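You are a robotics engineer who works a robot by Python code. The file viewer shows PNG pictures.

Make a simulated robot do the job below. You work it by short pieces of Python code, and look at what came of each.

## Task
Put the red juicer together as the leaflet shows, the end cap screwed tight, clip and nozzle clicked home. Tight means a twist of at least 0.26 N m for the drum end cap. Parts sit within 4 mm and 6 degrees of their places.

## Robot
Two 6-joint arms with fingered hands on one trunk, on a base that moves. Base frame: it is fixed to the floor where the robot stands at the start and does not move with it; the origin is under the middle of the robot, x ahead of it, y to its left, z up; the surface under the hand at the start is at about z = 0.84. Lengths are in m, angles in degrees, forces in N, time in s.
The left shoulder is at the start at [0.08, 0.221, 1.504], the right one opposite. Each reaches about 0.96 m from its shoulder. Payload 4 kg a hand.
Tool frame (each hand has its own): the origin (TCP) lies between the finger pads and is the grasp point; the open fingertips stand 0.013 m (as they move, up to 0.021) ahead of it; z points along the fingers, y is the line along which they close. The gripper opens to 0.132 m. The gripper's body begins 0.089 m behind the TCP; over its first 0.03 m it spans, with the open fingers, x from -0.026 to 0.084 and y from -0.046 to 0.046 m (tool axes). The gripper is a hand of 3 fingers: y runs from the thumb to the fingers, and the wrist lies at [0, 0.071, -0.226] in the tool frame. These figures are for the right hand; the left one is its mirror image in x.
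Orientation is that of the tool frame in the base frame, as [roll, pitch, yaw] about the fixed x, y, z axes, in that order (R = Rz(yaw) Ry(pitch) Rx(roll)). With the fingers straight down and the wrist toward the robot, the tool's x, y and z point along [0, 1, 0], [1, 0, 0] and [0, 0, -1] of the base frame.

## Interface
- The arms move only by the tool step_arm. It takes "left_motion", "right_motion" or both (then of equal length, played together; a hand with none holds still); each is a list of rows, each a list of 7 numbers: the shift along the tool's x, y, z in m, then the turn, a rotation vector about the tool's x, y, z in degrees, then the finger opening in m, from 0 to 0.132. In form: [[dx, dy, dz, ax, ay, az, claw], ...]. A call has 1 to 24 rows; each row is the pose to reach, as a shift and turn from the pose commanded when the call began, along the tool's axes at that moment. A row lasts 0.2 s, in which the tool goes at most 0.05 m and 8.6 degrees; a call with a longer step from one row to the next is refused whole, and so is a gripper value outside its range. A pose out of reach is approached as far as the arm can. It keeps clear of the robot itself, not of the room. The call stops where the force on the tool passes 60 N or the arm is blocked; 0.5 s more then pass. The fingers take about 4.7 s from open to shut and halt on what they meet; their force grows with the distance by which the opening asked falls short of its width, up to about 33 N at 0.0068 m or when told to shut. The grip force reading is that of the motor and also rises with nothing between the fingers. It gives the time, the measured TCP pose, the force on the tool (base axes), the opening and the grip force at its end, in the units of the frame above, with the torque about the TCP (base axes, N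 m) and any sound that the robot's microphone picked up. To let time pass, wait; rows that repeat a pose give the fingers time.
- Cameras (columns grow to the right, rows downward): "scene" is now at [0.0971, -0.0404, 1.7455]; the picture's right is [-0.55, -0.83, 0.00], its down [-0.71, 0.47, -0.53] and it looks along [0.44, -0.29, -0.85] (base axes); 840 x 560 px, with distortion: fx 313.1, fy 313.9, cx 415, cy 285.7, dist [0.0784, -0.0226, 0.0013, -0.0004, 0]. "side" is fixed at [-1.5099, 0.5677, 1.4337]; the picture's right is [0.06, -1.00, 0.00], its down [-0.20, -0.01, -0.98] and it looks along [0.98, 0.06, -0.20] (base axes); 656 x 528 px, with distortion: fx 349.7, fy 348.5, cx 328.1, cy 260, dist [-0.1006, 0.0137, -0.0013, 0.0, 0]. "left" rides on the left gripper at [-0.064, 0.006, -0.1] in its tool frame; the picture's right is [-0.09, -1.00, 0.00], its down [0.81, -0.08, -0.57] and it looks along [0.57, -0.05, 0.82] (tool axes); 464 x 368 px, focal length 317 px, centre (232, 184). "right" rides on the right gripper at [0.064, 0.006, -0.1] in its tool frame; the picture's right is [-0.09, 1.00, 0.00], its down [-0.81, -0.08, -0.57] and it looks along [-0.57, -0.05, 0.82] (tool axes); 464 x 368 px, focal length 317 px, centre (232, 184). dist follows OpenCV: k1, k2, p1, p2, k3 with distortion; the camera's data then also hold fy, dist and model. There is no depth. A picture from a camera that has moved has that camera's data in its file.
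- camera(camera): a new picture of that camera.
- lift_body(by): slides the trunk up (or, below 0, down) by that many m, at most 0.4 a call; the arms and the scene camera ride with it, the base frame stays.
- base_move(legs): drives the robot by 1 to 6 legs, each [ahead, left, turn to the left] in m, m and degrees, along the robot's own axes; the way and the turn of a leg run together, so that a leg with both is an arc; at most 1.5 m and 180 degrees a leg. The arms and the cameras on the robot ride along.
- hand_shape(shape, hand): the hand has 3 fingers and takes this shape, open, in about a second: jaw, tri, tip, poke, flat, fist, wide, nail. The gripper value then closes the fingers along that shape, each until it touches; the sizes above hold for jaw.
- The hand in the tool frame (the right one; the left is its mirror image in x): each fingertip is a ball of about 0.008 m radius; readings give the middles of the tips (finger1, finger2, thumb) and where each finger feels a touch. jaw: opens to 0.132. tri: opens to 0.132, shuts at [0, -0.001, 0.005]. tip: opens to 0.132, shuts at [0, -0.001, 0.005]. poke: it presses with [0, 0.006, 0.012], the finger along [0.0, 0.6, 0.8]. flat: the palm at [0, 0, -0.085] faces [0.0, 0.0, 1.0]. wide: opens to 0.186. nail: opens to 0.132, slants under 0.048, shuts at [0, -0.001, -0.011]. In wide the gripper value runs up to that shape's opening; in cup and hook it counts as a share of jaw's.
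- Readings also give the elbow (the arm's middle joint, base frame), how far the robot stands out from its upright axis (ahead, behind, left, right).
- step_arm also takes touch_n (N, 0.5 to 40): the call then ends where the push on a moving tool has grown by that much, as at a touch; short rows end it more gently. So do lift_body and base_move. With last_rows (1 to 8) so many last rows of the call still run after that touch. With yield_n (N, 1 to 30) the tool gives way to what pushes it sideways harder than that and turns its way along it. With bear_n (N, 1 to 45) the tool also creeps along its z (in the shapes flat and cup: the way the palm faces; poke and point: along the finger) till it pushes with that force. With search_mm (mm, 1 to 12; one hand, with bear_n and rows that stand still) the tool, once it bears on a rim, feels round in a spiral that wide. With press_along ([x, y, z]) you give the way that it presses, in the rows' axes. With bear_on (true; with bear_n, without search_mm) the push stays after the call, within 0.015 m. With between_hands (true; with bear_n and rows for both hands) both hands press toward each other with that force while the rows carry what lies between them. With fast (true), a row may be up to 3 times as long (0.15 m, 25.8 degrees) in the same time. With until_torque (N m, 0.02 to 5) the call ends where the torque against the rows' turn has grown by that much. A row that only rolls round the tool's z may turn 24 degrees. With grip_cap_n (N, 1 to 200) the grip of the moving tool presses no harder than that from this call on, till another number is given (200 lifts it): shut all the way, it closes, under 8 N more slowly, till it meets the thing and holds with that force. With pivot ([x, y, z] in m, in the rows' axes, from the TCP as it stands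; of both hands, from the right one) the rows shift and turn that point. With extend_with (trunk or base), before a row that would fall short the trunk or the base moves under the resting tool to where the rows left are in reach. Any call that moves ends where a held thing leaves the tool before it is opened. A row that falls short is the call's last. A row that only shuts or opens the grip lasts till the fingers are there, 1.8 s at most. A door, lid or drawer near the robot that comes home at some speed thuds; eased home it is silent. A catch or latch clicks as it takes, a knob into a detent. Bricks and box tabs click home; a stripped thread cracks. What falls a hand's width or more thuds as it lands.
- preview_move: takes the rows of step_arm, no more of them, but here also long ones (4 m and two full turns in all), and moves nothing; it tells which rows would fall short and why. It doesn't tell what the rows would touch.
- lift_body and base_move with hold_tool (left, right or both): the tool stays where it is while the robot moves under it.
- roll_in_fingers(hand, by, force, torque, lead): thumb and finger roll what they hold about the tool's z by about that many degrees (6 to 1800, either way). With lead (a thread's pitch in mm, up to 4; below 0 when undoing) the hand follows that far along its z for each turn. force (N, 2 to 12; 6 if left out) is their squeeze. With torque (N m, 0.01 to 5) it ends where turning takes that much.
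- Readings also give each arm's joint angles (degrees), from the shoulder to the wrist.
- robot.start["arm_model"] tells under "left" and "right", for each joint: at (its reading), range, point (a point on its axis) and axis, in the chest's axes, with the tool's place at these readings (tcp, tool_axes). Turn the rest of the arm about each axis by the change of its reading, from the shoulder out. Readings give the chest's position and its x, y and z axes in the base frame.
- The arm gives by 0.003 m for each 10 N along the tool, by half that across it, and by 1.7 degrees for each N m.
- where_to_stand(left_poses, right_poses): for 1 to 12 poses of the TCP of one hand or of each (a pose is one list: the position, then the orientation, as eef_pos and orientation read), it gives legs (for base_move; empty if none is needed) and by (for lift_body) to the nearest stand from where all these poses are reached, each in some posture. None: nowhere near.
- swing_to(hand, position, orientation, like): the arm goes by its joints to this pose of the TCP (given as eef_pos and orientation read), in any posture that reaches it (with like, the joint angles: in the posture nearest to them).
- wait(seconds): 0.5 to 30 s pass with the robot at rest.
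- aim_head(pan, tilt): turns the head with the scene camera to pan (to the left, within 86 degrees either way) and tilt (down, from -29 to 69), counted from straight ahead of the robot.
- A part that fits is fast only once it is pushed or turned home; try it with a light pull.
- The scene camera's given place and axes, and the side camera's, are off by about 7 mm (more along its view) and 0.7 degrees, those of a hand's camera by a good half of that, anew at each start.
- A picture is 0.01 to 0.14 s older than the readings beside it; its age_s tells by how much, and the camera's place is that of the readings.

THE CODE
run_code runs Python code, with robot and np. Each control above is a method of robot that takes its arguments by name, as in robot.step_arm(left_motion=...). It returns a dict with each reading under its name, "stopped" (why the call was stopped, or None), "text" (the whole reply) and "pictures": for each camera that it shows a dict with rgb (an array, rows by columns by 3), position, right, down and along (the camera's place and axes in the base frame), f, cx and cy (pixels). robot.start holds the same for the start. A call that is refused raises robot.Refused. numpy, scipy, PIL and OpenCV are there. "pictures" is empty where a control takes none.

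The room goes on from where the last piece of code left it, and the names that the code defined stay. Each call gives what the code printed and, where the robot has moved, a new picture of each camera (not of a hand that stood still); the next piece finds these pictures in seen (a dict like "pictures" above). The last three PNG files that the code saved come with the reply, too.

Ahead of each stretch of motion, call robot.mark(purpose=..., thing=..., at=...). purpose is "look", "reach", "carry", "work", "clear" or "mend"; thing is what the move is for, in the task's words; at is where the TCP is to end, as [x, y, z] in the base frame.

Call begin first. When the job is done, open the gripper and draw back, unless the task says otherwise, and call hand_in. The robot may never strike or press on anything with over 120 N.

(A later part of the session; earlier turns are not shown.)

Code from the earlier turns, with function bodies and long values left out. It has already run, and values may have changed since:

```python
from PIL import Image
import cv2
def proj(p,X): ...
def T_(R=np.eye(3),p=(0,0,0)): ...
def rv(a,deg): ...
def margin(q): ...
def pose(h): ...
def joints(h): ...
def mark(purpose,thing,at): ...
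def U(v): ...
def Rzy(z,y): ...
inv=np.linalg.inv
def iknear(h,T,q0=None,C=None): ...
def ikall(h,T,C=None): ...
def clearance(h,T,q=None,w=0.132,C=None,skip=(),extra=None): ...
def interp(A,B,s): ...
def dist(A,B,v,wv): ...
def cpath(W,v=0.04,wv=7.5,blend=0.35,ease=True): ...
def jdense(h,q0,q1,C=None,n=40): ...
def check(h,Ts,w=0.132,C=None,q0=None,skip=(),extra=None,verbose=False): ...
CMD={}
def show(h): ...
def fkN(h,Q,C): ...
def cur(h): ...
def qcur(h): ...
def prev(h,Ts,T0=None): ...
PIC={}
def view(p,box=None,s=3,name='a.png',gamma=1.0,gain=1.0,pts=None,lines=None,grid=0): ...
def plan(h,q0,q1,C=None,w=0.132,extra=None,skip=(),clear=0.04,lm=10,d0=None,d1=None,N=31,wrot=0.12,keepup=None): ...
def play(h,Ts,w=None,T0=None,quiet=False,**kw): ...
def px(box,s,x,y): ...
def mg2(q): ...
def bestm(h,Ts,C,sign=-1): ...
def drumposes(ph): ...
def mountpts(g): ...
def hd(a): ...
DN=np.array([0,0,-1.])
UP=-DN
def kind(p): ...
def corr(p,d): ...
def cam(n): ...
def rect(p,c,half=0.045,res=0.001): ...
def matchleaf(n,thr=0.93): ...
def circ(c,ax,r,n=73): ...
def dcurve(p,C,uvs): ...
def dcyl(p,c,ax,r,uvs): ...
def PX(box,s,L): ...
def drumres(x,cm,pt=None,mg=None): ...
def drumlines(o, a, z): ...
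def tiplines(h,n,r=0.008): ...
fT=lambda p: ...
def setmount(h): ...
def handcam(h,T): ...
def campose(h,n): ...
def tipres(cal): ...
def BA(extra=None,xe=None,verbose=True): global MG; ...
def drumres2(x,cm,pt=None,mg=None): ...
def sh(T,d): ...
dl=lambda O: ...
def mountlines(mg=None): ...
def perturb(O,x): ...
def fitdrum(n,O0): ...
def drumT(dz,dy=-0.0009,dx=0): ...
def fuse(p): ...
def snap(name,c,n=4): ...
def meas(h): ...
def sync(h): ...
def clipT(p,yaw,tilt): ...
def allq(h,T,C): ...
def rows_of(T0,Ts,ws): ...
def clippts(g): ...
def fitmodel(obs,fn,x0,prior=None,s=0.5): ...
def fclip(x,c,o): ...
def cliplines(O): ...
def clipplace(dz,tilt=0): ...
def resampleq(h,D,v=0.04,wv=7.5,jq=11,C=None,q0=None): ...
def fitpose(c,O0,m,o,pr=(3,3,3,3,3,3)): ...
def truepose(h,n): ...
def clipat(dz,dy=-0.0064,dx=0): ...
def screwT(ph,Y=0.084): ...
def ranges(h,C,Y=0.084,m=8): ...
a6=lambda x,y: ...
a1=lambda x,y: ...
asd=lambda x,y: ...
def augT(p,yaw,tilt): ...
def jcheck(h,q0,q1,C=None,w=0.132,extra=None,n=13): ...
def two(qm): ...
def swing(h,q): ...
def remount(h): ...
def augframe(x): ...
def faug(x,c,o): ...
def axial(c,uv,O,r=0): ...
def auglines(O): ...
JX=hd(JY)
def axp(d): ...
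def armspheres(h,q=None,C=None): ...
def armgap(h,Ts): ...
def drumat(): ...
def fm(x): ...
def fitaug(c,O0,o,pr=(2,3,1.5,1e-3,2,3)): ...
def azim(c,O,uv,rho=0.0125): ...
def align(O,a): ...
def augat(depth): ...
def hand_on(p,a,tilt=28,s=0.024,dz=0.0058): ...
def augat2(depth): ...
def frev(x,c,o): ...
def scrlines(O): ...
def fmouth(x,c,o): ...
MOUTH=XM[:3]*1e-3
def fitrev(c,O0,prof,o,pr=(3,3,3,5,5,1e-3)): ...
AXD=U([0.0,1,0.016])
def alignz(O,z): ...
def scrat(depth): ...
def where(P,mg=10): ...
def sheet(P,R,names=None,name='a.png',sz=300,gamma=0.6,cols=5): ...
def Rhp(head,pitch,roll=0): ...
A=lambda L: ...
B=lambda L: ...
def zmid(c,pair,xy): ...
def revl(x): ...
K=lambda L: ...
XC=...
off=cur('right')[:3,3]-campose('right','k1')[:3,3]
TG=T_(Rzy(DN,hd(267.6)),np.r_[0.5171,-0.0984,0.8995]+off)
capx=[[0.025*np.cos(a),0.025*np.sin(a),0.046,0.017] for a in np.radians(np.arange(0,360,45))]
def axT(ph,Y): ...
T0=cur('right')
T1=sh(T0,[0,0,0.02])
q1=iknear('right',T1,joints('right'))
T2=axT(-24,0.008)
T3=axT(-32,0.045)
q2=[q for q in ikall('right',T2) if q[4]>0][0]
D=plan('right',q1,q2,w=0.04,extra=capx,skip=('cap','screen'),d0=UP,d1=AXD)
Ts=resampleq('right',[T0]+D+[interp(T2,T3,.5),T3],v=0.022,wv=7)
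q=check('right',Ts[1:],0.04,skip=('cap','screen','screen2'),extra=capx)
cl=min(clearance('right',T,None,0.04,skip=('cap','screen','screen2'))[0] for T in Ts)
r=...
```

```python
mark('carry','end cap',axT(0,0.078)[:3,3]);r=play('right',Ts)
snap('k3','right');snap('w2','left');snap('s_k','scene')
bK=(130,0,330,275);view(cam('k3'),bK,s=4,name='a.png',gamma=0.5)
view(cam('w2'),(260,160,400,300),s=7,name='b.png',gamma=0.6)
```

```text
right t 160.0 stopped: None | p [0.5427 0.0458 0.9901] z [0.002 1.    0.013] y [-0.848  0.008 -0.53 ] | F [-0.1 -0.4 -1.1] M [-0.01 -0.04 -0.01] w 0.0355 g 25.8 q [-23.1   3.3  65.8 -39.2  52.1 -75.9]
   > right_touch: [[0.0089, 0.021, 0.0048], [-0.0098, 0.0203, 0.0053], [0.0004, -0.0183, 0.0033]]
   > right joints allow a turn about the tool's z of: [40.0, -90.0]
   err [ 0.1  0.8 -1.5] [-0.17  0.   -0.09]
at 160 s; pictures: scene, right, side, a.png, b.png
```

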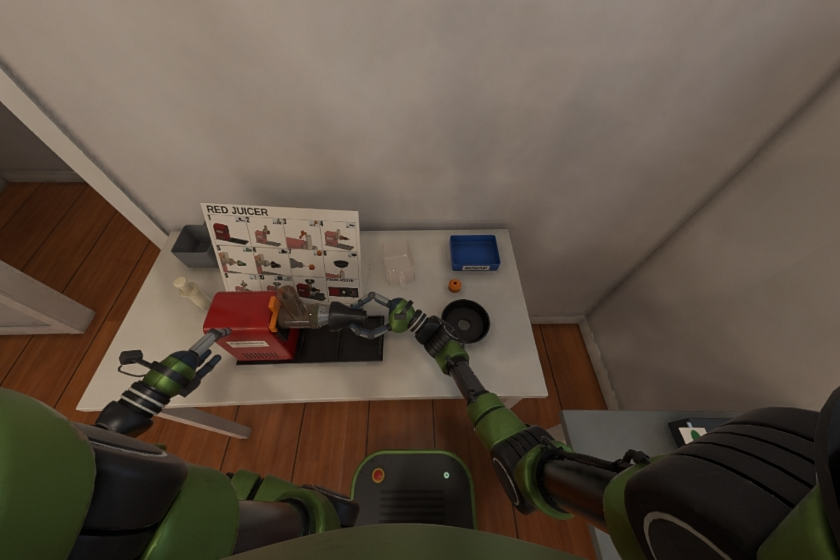

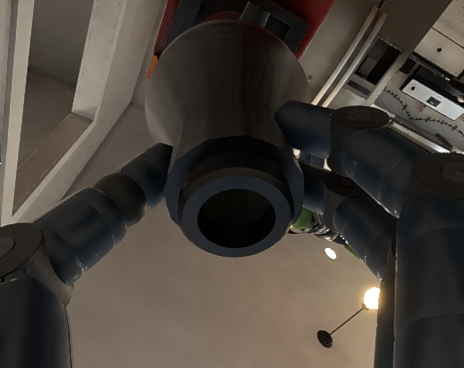

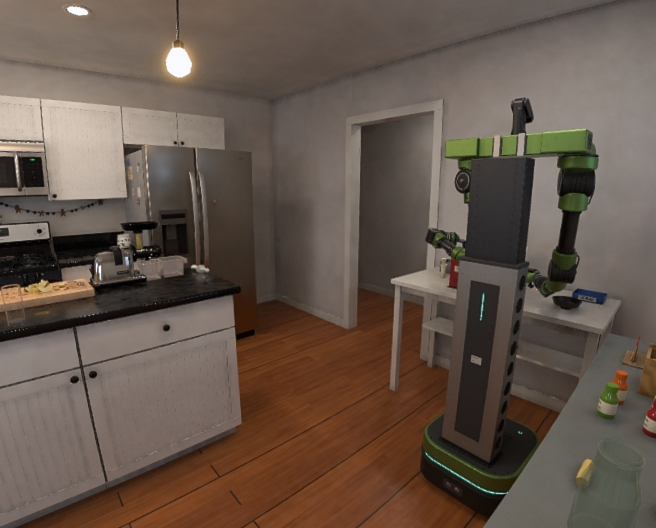

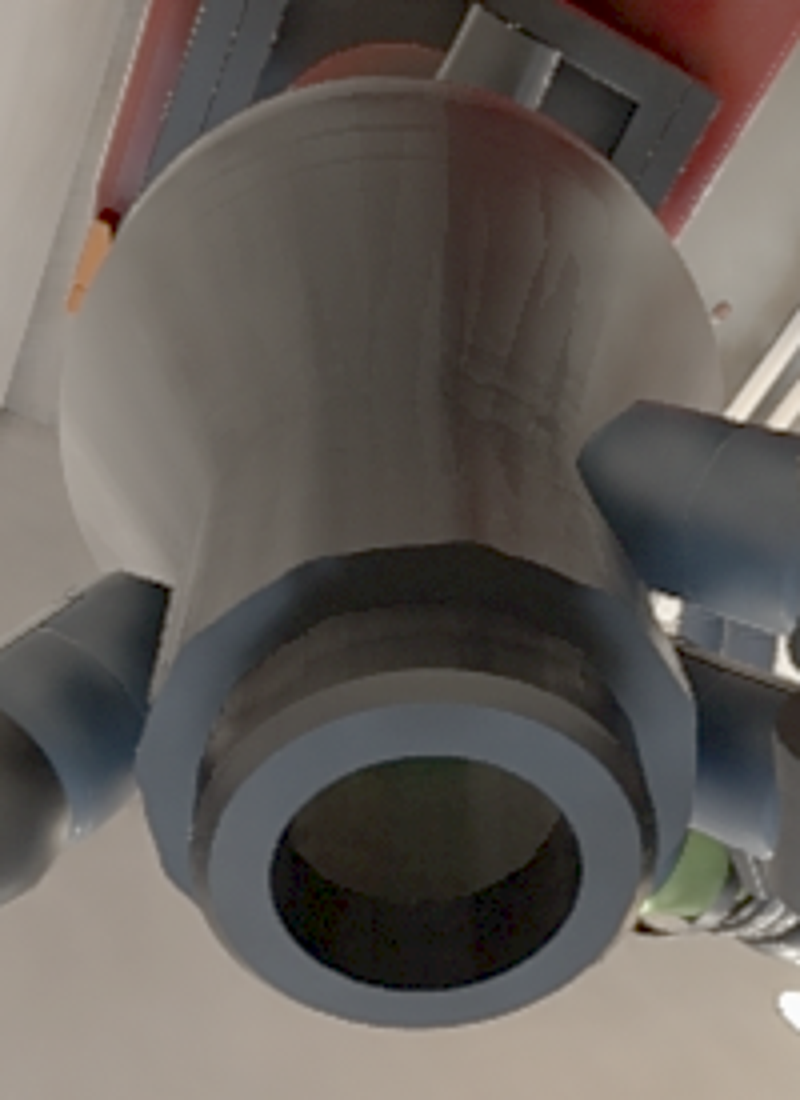

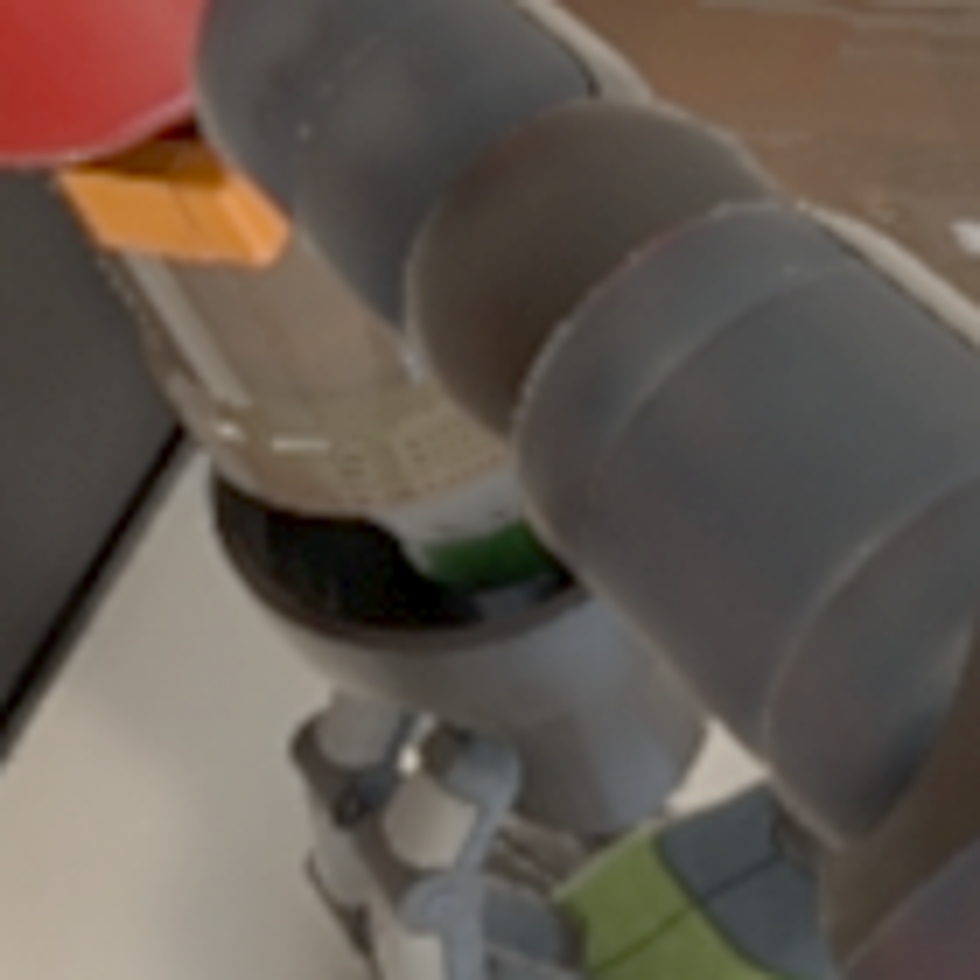

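```python
K=lambda L:PX(bK,4,L)
profC={k:(-(XC[2+2*k]-840.5)*1e-3,XC[3+2*k]*1e-3) for k in range(7)}
oK={0:K([(390,74),(290,90),(510,93)]),1:K([(59,420),(70,500),(100,565),(68,335),(722,385),(705,305)]),3:K([(166,880),(136,768),(185,642),(315,560),(474,542),(615,592),(694,700)]),
4:K([(425,703),(300,735),(208,870),(280,985),(425,1028),(560,990),(641,865),(560,738)]),5:K([(425,757),(320,790),(270,870),(320,958),(425,992),(535,955),(582,868),(535,790)]),6:K([(425,668),(290,705),(565,706)])}
c=cam('k3');Tc=campose('right','k3')
O=fitrev(c,Tc@T_(np.eye(3),[0,0,0.059]),profC,oK);GC=inv(Tc)@O;print(GC[:3,3]*1e3,GC[:3,2],'\nmouth',O[:3,3],O[:3,2],'Tc',Tc[:3,3],'cmd',cur('right')[:3,3])
capl=lambda O:[circ(O[:3,3]+O[:3,2]*a,O[:3,2],b) for a,b in profC.values()]
ringl=[circ(MOUTH,AXD,0.0329),circ(MOUTH+AXD*0.0155,AXD,0.0329)]
view(c,bK,s=4,name='a.png',gamma=0.5,lines=capl(O)+mountlines())
view(cam('w2'),(260,160,400,300),s=7,name='b.png',gamma=0.6,lines=capl(O)[:2]+ringl)
view(cam('s_k'),(270,280,390,350),s=9,name='c.png',gamma=0.6,lines=capl(O)[:4]+ringl)
```

```text
[ 0.38  0.46 -2.33  1.96  0.4  -0.  ] [ 0.3  0.2 -0.5  0.4 -0.   0.5  0.1  1.1  1.  -0.5 -0.1 -1.1 -0.7 -1.5 -2.3 -1.1  0.3 -0.2  0.   1.5  0.4 -0.1  0.3  1.  -0.  -0.3 -0.3  0.7 -0.6
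 -0.6 -0.5  0.4  1.1  1.2  2.1]
[ 0.3807  0.4642 56.6676] [ 0.007  -0.0342  0.9994] 
mouth [0.5436 0.1022 0.9898] [0.0353 0.9991 0.0242] Tc [0.5436 0.0456 0.9897] cmd [0.5426 0.045  0.9916]
at 160 s; pictures: a.png, b.png, c.png
```

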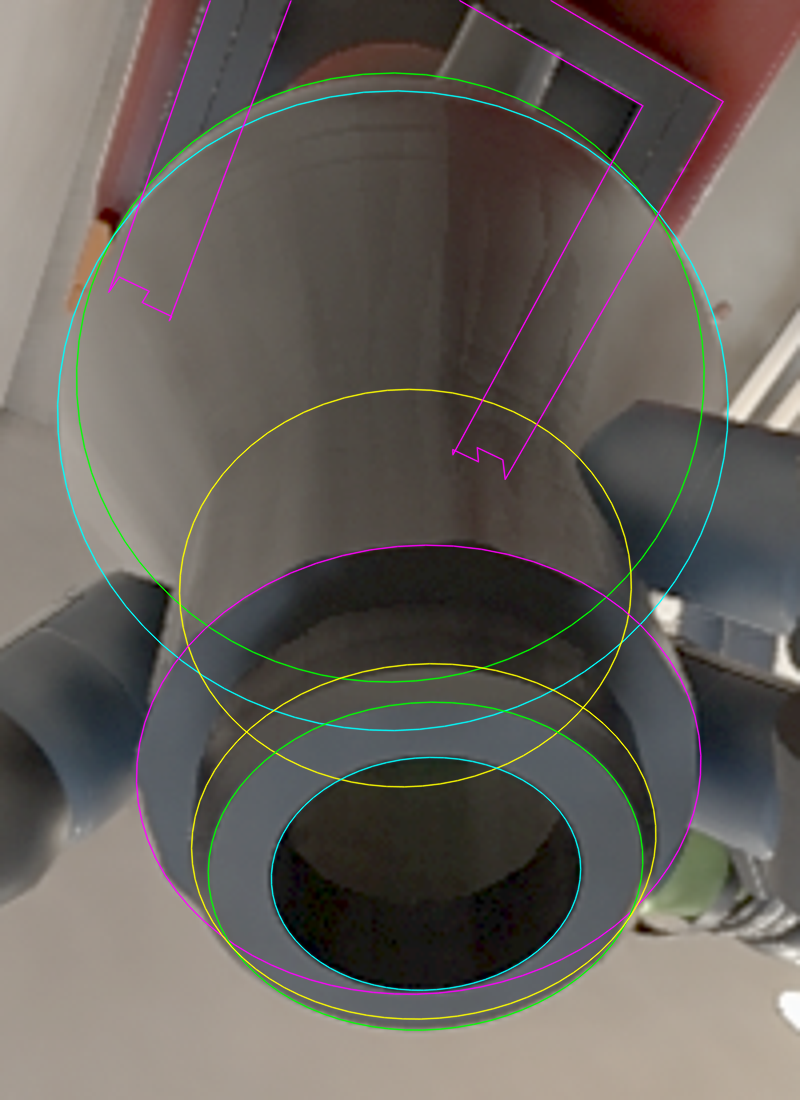

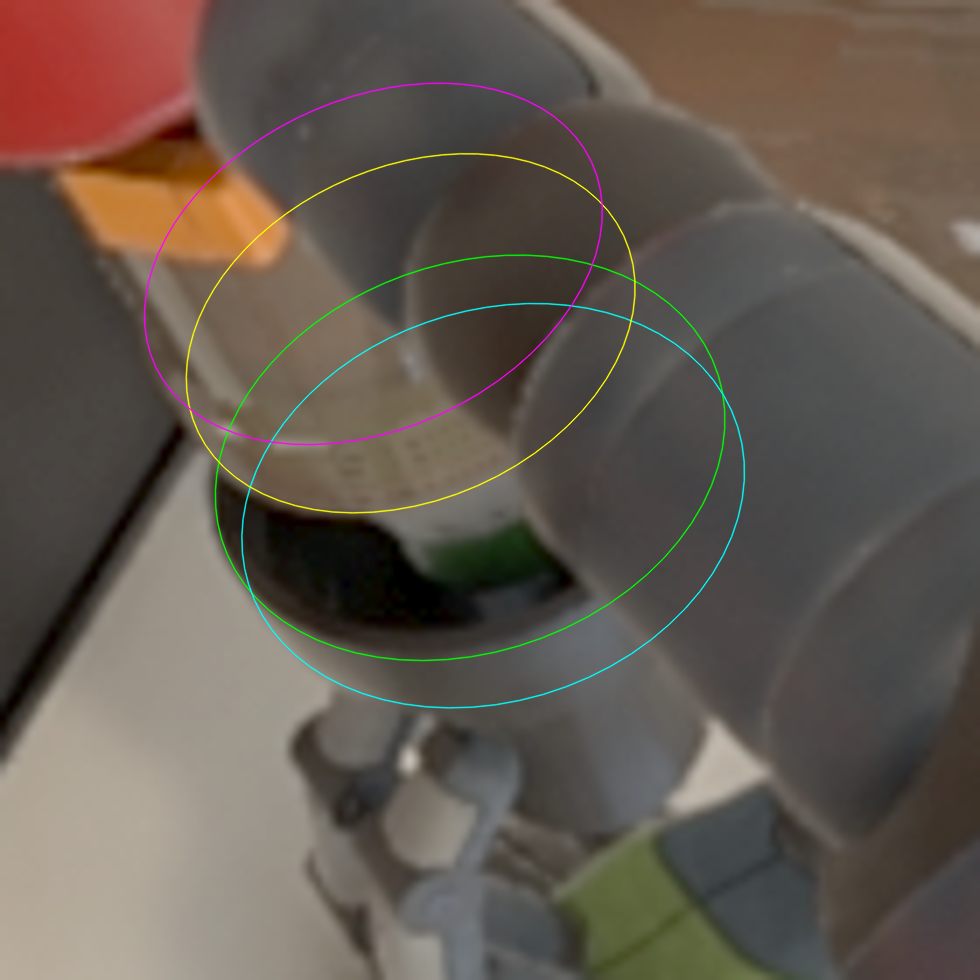

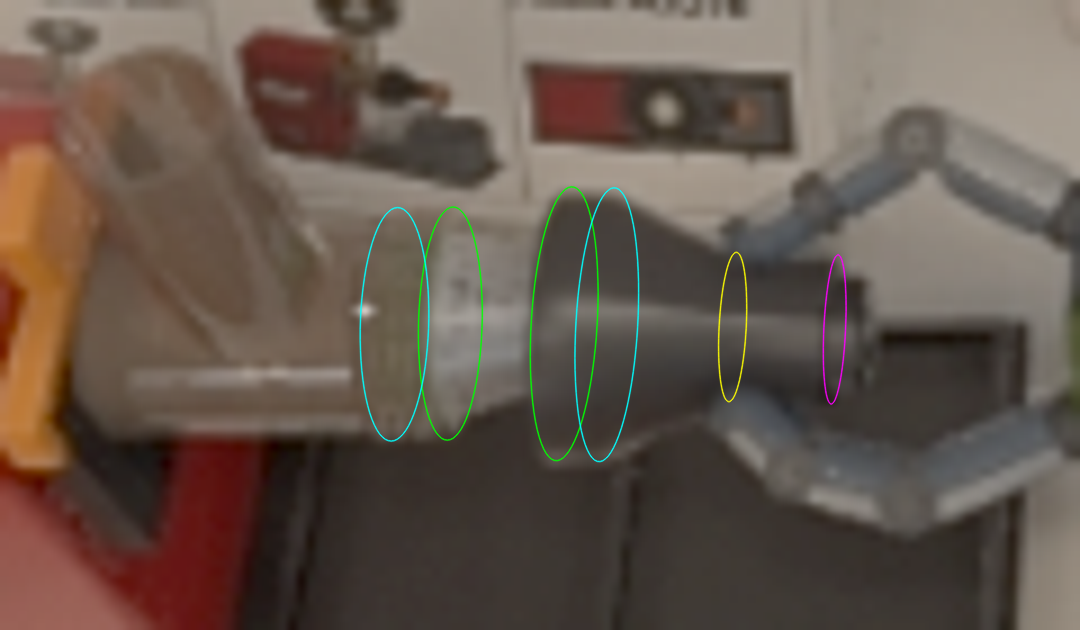

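```python
GC[:3,3]=[-0.0001,0.0004,0.058]
GC[:3,:3]=Rzy(GC[:3,2],[0,1,0])
CMD['right']=Tc
capT=lambda ph,Y:axT(ph,Y)@inv(GC)
Ts=[capT(-33,0.108),capT(-35,0.116),capT(-37,0.124)]+[capT(-38,Y) for Y in np.arange(0.128,0.1501,0.002)]
r=play('right',Ts,touch_n=4)
snap('k4','right');snap('w3','left');O=campose('right','k4')@GC;print(O[:3,3],O[:3,2],(pose('right')@GC)[:3,3])
view(cam('k4'),bK,s=3,name='a.png',gamma=0.5,lines=capl(O)+mountlines())
view(cam('w3'),(260,160,400,300),s=6,name='b.png',gamma=0.6,lines=capl(O)[:1]+ringl)
```

```text
right t 163.3 stopped: stopped in row 13 (right hand): the force on the tool changed by as much as was asked; the commanded pose now lies on the row's line, as far along as the tool got | p [0.5444 0.0813 0.9936] z [-0.032  0.999 -0.002] y [-0.785 -0.027 -0.618] | F [ 0.4 -0.9 -2. ] M [-0.01  0.   -0.01] w 0.0352 g 25.7 q [-27.    7.5  61.  -37.   54.9 -83.5]
   > right_touch: [[0.0084, 0.0209, 0.0059], [-0.0093, 0.0192, 0.0043], [0.0001, -0.0191, 0.0027]]
   > right joints allow a turn about the tool's z of: [40.0, -70.0]
   > stopped in row 13 (right hand): the force on the tool changed by as much as was asked; the commanded pose now lies on the row's line, as far along as the tool got
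   err [ -0.4 -10.7   0.1] [-0.14 -0.2   0.06]
[0.5428 0.1391 0.9939] [0.0007 0.9999 0.0136] [0.5421 0.1393 0.9933]
at 163 s; pictures: scene, right, side, a.png, b.png
```

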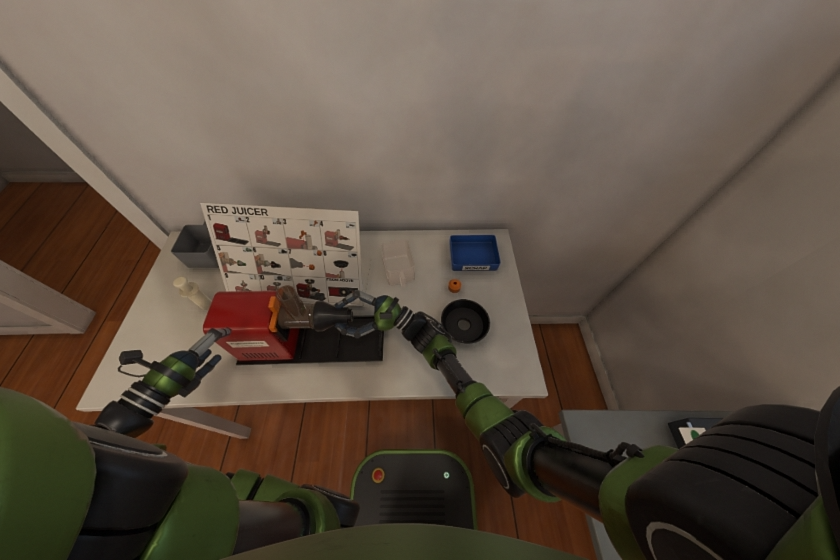

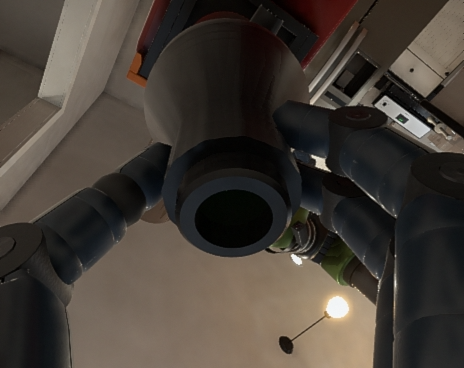

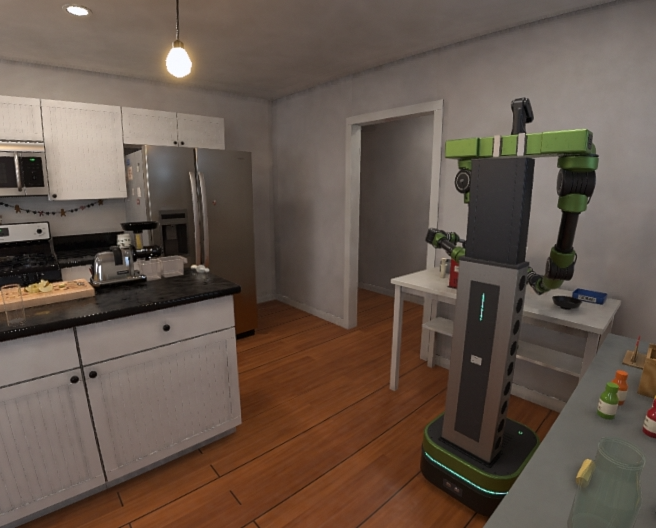

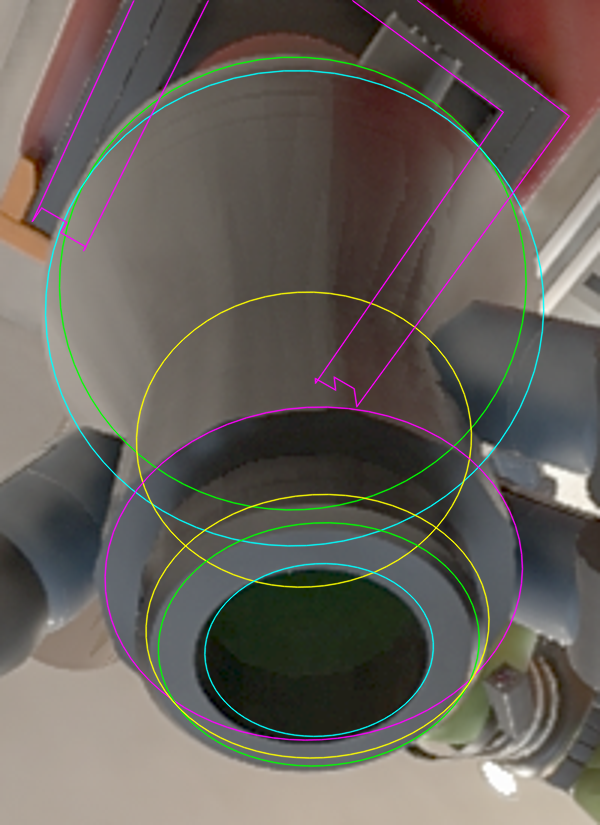

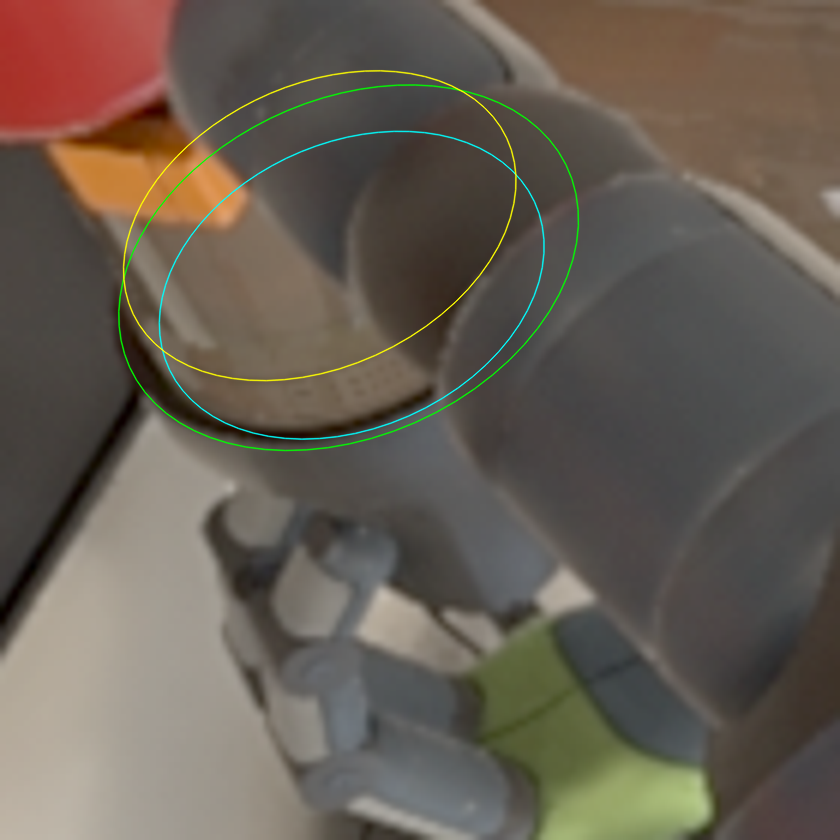

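```python
def edgefit(n,O0,prof,ks,pr=(2,2,2,3,3,1e-3),rad=5,mask=None):
    c=cam(n);g=cv2.GaussianBlur((c['rgb'].astype(np.float32)/255)**0.5,(0,0),0.7);from scipy.ndimage import map_coordinates as mc
    o={}
    for k,pts in ks.items():
        uv=proj(c,circ(O0[:3,3]+O0[:3,2]*prof[k][0],O0[:3,2],prof[k][1],361));L=[]
        for p in pts:
            i=np.linalg.norm(uv-p,axis=1).argmin();t=uv[(i+1)%360]-uv[(i-1)%360];nn=np.array([t[1],-t[0]])/np.linalg.norm(t)
            s=np.arange(-rad,rad+.01,.25);P=p+s[:,None]*nn
            v=np.stack([mc(g[...,j],[P[:,1],P[:,0]],order=1) for j in range(3)],1);d=np.linalg.norm(v[4:]-v[:-4],axis=1);L.append(P[2+d.argmax()])
        o[k]=np.array(L)
    return fitrev(c,O0,prof,o,pr)
Tc=campose('right','k4');O=edgefit('k4',Tc@GC,profC,{k:oK[k] for k in (0,1,4,5)},rad=4.5)
G2=inv(Tc)@O;print(G2[:3,3]*1e3,G2[:3,2],O[:3,3],O[:3,2])
```

```text
[ 0.67 -0.26 -1.36 -0.27  0.13  0.  ] [-0.1 -0.   0.2  0.2 -0.1  0.1 -0.2 -2.7  1.6  0.1 -0.   0.2  0.   0.5  0.8 -3.6  0.5  0.1 -0.2 -0.4 -0.6 -0.2  0.  -0.1 -0. ]
[ 0.557   0.1903 56.6225] [ 0.0092 -0.0295  0.9995] [0.5434 0.1377 0.9935] [-0.0016  1.      0.009 ]
at 163 s; pictures: none, as the robot has not moved
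```

```python
GC=T_(Rzy([0.009,-0.0295,1],[0,1,0]),[0.0002,0.0002,0.058])
def stroke(T0,G,angs,adv=0.0,d=np.zeros(3)):
    return [sh(T0@G@T_(rv([0,0,1],a),[0,0,adv*a/360])@inv(G),d) for a in angs]
T0=sync('right')
angs=np.r_[4,4+8.2*np.arange(1,23)];angs=np.r_[angs,angs[-1]+4]
Ts=stroke(T0,GC,angs,0,np.array([0,0,-0.0003]))
q=check('right',Ts,0.04,skip=('cap','screen','screen2','hopper'))
if q is not None and margin(q)>7:
    mark('work','end cap',Ts[-1][:3,3])
    r=play('right',Ts,bear_n=4,until_torque=0.22);print(r['text'])
    snap('k5','right');snap('w4','left');O=campose('right','k5')@GC;print(O[:3,3],O[:3,2],(pose('right')@GC)[:3,3])
    view(cam('k5'),bK,s=3,name='a.png',gamma=0.5,lines=capl(O)+mountlines())
    view(cam('w4'),(260,160,400,300),s=6,name='b.png',gamma=0.6,lines=capl(O)[:1]+ringl)
```

```text
rows 24 margin (16.1, 23) clear (0.0378, 'drum', 2, 10) max joint step 20.1 end [ -21.   20.   56. -111.   99.  138.]
right t 168.7 stopped: None | p [0.5405 0.0837 0.9937] z [0.033 0.999 0.022] y [ 0.868 -0.039  0.495] | F [ 2.1 -4.  -1. ] M [-0.   -0.01 -0.04] w 0.035 g 26.1 q [ -21.9   18.8   58.4 -110.3   98.2  139.3]
   > right_touch: [[0.0084, 0.0194, 0.0054], [-0.0089, 0.0202, 0.0059], [0.0001, -0.0198, 0.0021]]
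   > right joints allow a turn about the tool's z of: [50.0, -120.0]
   err [-0.9  2.6  1.4] [ 0.33  0.04 -0.25]
time: 168.7
left_eef_pos: [0.527, -0.0842, 1.0797]
left_orientation: [-136.2, 23.5, -162.1]
left_wrist_force: [0.6, 0.3, -0.6]
left_moment: [-0.01, -0.01, 0.0]
left_width: 0.0485
left_grip_force: 0.1
left_shape: jaw
left_fingertips: [[-0.0115, 0.0327, 0.0057], [0.0123, 0.033, 0.0059], [0.0009, -0.0331, 0.0044]]
left_joint angles: [72.8, -18.8, 0.0, 127.4, 86.9, -98.4, 84.4]
left_elbow: [0.1183, -0.0571, 1.1093]
right_eef_pos: [0.4453, -0.3176, 0.9937]
right_orientation: [87.5, -60.3, 136.0]
right_wrist_force: [-1.3, -4.3, -1.0]
right_moment: [-0.01, -0.01, -0.04]
right_width: 0.035
right_grip_force: 26.1
right_shape: tip
right_fingertips: [[0.0122, 0.0233, 0.0052], [-0.0115, 0.0243, 0.0053], [0.0, -0.0253, 0.0029]]
right_touch: [[0.0084, 0.0194, 0.0054], [-0.0089, 0.0202, 0.0059], [0.0001, -0.0198, 0.0021]]
right_joint angles: [-21.9, 18.8, 0.0, 58.4, -110.3, 98.2, 139.3]
right_elbow: [0.0222, -0.3895, 1.1377]
right joints allow a turn about the tool's z of: [50.0, -120.0]
trunk travel left (down, up): [-0.732, 0.108]
robot x, y, heading: [-0.0148, -0.1122, -45.5]
stands out: [0.585, 0.29, 0.522, 0.314]
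chest position: [-0.0162, -0.1152, 1.4787]
chest axes: [[0.703, -0.7112, -0.0018], [0.7112, 0.703, -0.0001], [0.0013, -0.0012, 1.0]]
head pan, tilt: [-0.1, 57.9]
[0.5423 0.1415 0.9952] [0.0017 0.9999 0.0147] [0.5425 0.1416 0.9952]
at 169 s; pictures: scene, right, side, a.png, b.png
```

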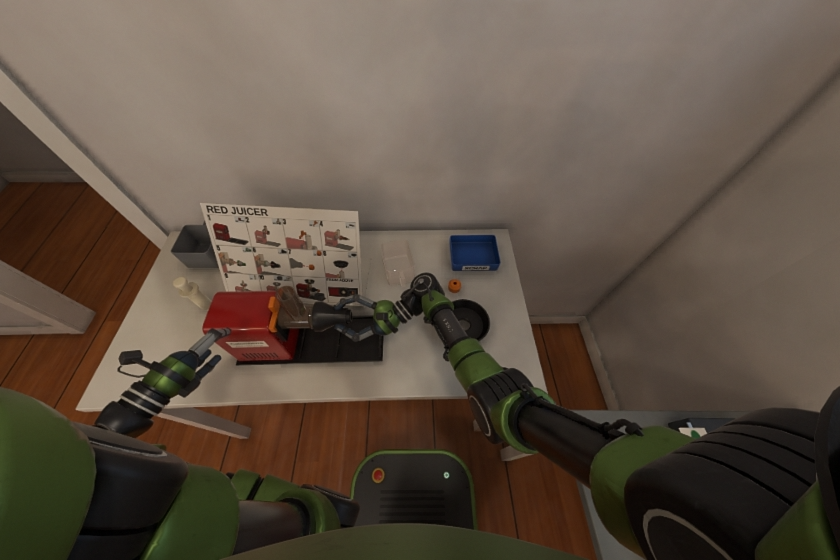

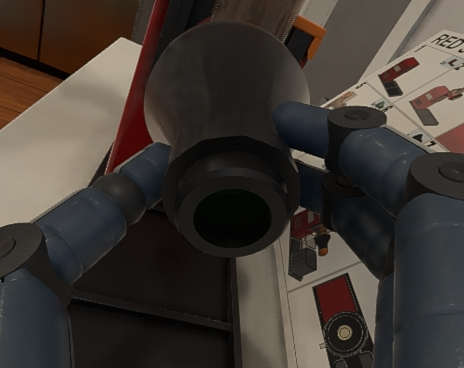

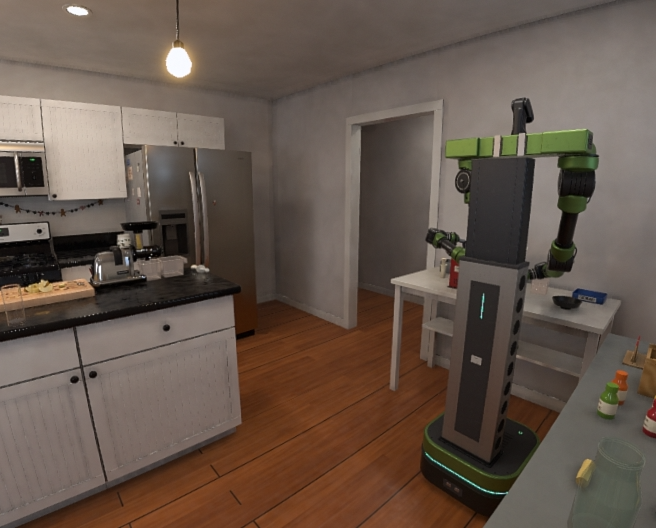

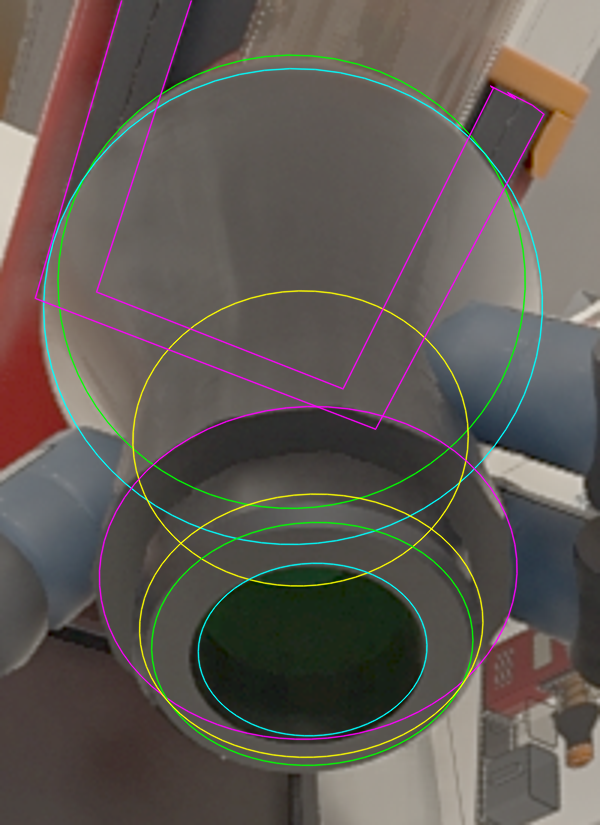

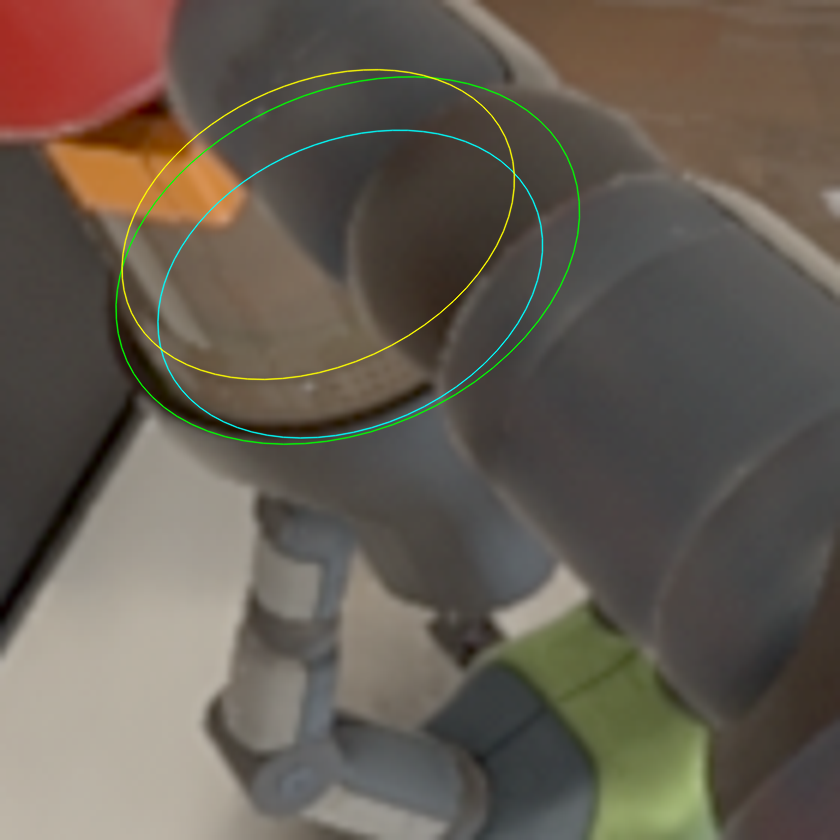

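```python
T0=sync('right');ax=(T0@GC)[:3,2]
r=play('right',[sh(T0,-ax*0.0012),sh(T0,-ax*0.0024),sh(T0,-ax*0.0024),sh(T0,-ax*0.0024)])
snap('w5','left');snap('k6','right')
ims=[np.array(Image.fromarray((255*(PIC[n]['rgb']/255.)**0.6).astype(np.uint8)).crop((270,195,360,275)).resize((540,480),Image.BICUBIC)) for n in ('w3','w4','w5')]
Image.fromarray(np.hstack(ims)).save('a.png')
def shift(n1,n2,box):
    a,b=[cv2.cvtColor(PIC[n]['rgb'],cv2.COLOR_RGB2GRAY).astype(np.float32)[box[1]:box[3],box[0]:box[2]]**0.6 for n in (n1,n2)]
    return cv2.findTransformECC(a,b,np.eye(2,3,dtype=np.float32),cv2.MOTION_TRANSLATION,(3,100,1e-6),None,1)[1][:,2]
print(shift('w3','w4',(276,212,330,238)),shift('w4','w5',(276,212,330,238)))
```

```text
right t 169.5 stopped: None | p [0.5402 0.0834 0.9939] z [0.031 0.999 0.022] y [ 0.868 -0.038  0.495] | F [ 1.1  2.2 -0.3] M [-0.02 -0.08  0.01] w 0.035 g 26.1 q [ -21.8   18.8   58.5 -110.4   98.5  139.2]
   > left_mean force: [0.1, 0.3, -0.38]
   > right_mean force: [1.61, -0.56, -0.79]
   > right_touch: [[0.0091, 0.0194, 0.0054], [-0.0083, 0.0199, 0.0063], [0.0004, -0.0187, 0.0031]]
   > right joints allow a turn about the tool's z of: [50.0, -120.0]
   err [-0.2  2.3  0.2] [0.01 0.02 0.05]
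[-0.4936 -0.4286] [0.3936 0.8107]
at 170 s; pictures: scene, side, a.png
```

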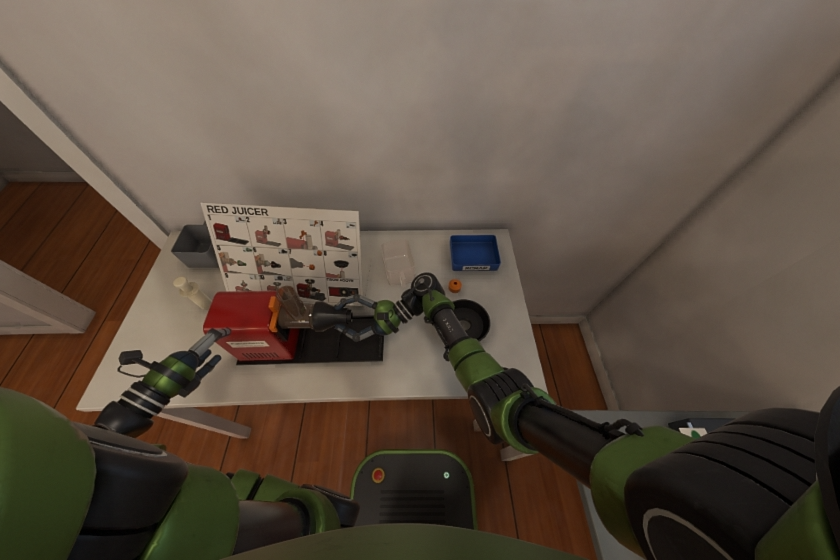

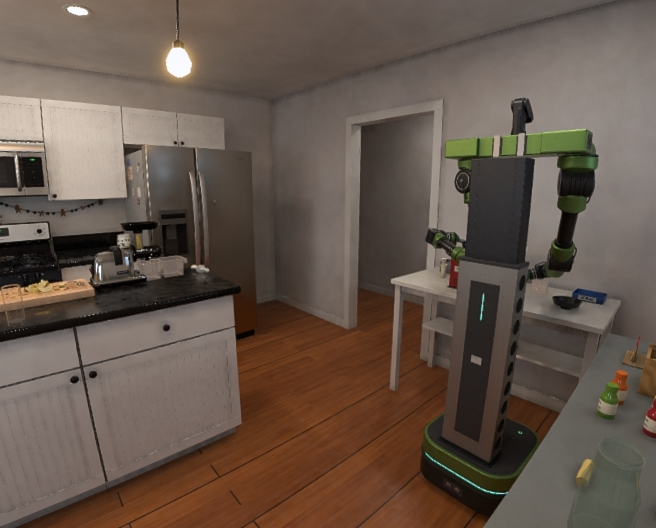

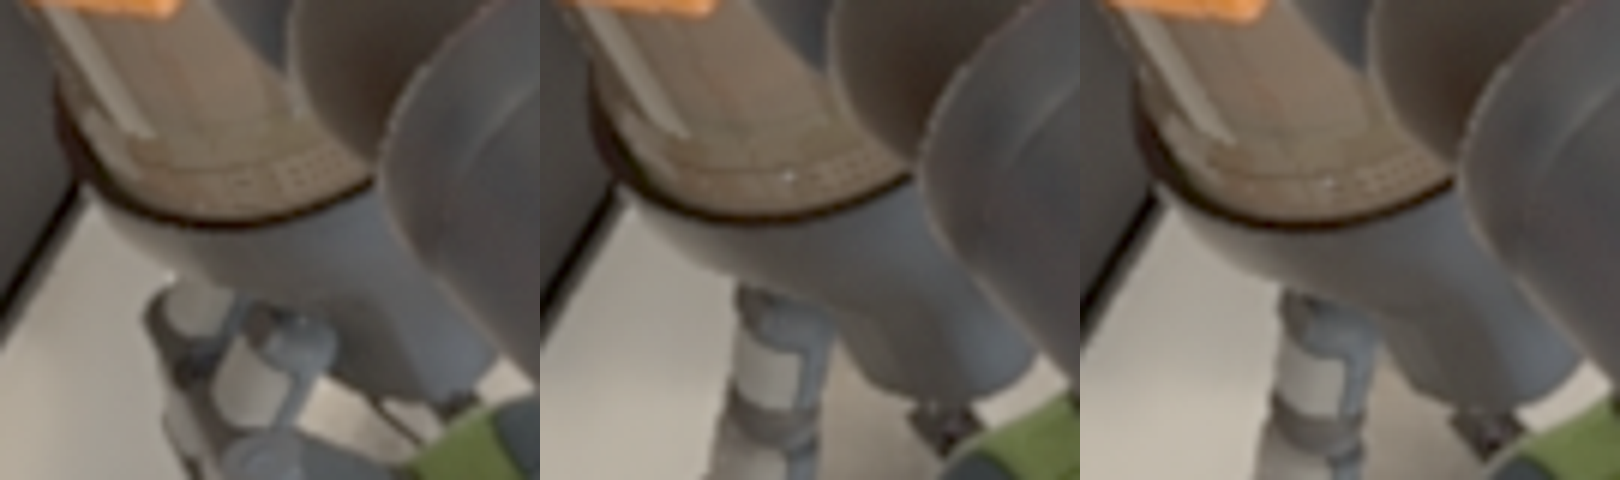

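```python
def phi(T): return np.degrees(np.arctan2(T[2,1],-T[0,1]))
T0=cur('right');ph0=phi(pose('right'));print(ph0)
AP=np.array([0.5427,0.0835,0.9932]);AA=U([0.001,1,0.013])
def gT(ph,dy=0.0,off=0.0013): return T_(Rzy(AA,[-np.cos(np.radians(ph)),0,np.sin(np.radians(ph))]),AP+AA*dy)@T_(np.eye(3),[0,-off,0])
ph1=ph0-180
ss=np.cumsum([0.5,1,1,1,1,1,1,1,0.5])/8
Ts=[sh(T0,AA*0.001),gT(ph0,0,0)]+[gT(ph0-180*s,0,0) for s in ss]+[gT(ph1)]
mark('reach','end cap',AP)
r=play('right',Ts,w=[0.05]+[0.054]*10+[0.048])
snap('k7','right');Tc=campose('right','k7');O=edgefit('k7',Tc@T_(np.eye(3),[0,0.0013,0.057]),profC,{k:oK[k] for k in (0,1,4,5)},rad=7)
G2=inv(Tc)@O;print(G2[:3,3]*1e3,G2[:3,2],O[:3,3],O[:3,2])
view(cam('k7'),bK,s=3,name='a.png',gamma=0.5,lines=capl(O)+mountlines())
```

```text
150.3080499145282
right t 172.9 stopped: None | p [0.5441 0.086  0.9943] z [-0.001  1.     0.012] y [-0.871  0.005 -0.491] | F [-0.4  0.2  0.4] M [ 0.04 -0.01 -0.01] w 0.045 g 0.0 q [-28.6   5.6  64.3 -35.   47.  -78.2]
   > right joints allow a turn about the tool's z of: [30.0, -80.0]
   err [0.3 2.5 0.5] [-0.06  0.3   0.14]
[-0.31 -1.12 -0.38  2.38 -0.05  0.  ] [-6.   0.1  0.2  0.6  0.1 -3.6  0.9  5.1 -0.4 -1.4 -7.1  5.2  2.1  3.9 -1.1  7.9  3.   6.5  0.4 -8.1 -4.1 -6.   0.2 -5.8 -4. ]
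[-0.3081  0.181  56.6199] [-0.0009 -0.0416  0.9991] [0.5442 0.1418 0.9949] [0.0336 0.9989 0.0341]
at 173 s; pictures: scene, right, side, a.png
```

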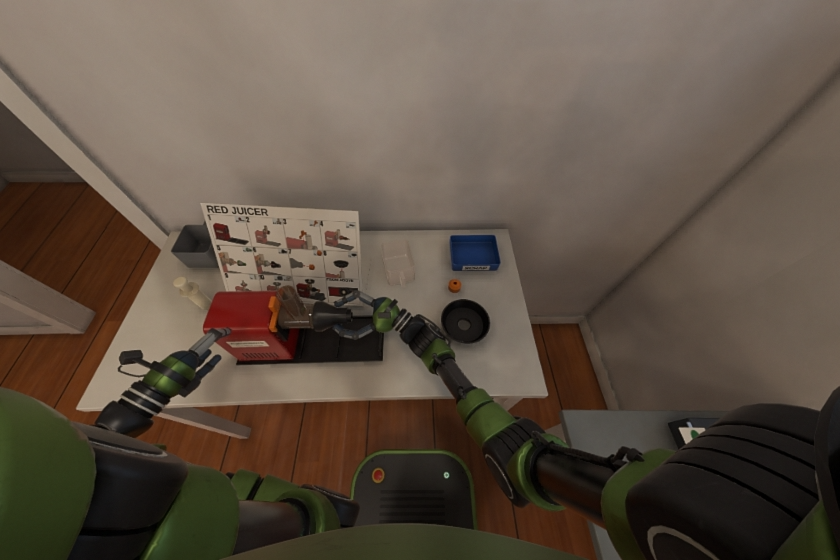

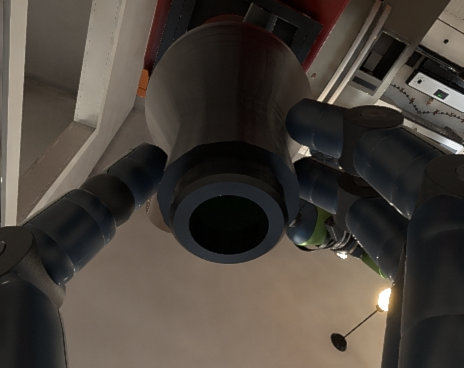

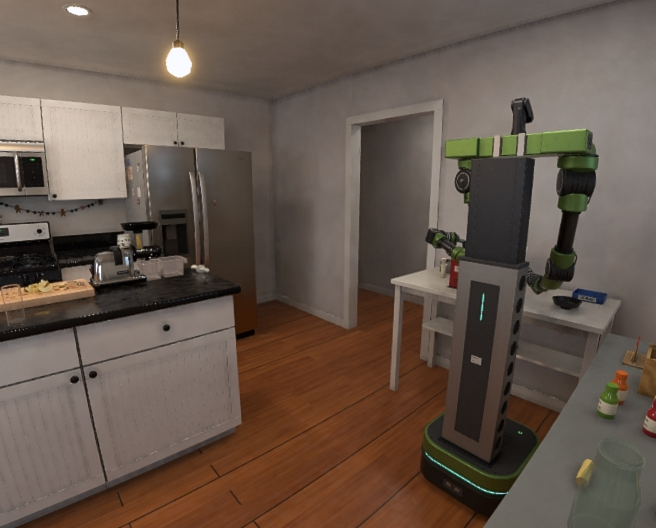

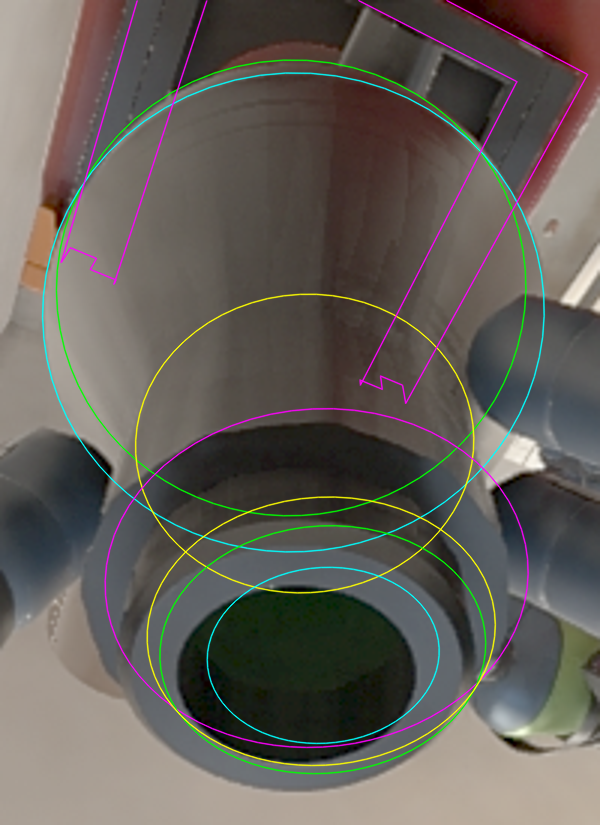

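```python
K3=lambda L:PX(bK,3,L)
oK2={0:K3([(292,64),(215,77),(385,78)]),1:K3([(48,320),(56,380),(540,280)]),4:K3([(298,543),(200,570),(130,675),(185,760),(298,791),(405,760),(462,672),(400,572)]),5:K3([(298,585),(215,610),(178,675),(215,740),(298,765),(380,738),(415,675),(380,610)])}
O=edgefit('k7',Tc@T_(np.eye(3),[0,0.0013,0.057]),profC,oK2,rad=2.5)
G2=inv(Tc)@O;print(G2[:3,3]*1e3,G2[:3,2],O[:3,3],O[:3,2],'at tips',(G2[:3,3]-G2[:3,2]*(G2[2,3]-0.0045))*1e3)
view(cam('k7'),bK,s=3,name='a.png',gamma=0.5,lines=capl(O)+mountlines())
```

```text
[-0.27 -0.35 -2.6   0.15 -0.   -0.  ] [ 0.4 -0.4 -0.2  0.4  0.2  0.8  0.3  0.1 -1.2  0.4  0.1  0.1  0.1  0.2 -0.4 -0.  -0.1 -0.2 -0.  -0.4 -0.9 -0.2]
[-0.2656  0.953  54.3997] [-0.     -0.0026  1.    ] [0.5436 0.1396 0.9945] [0.0001 0.9999 0.0142] at tips [-0.2642  1.0843  4.5002]
at 173 s; pictures: a.png
```

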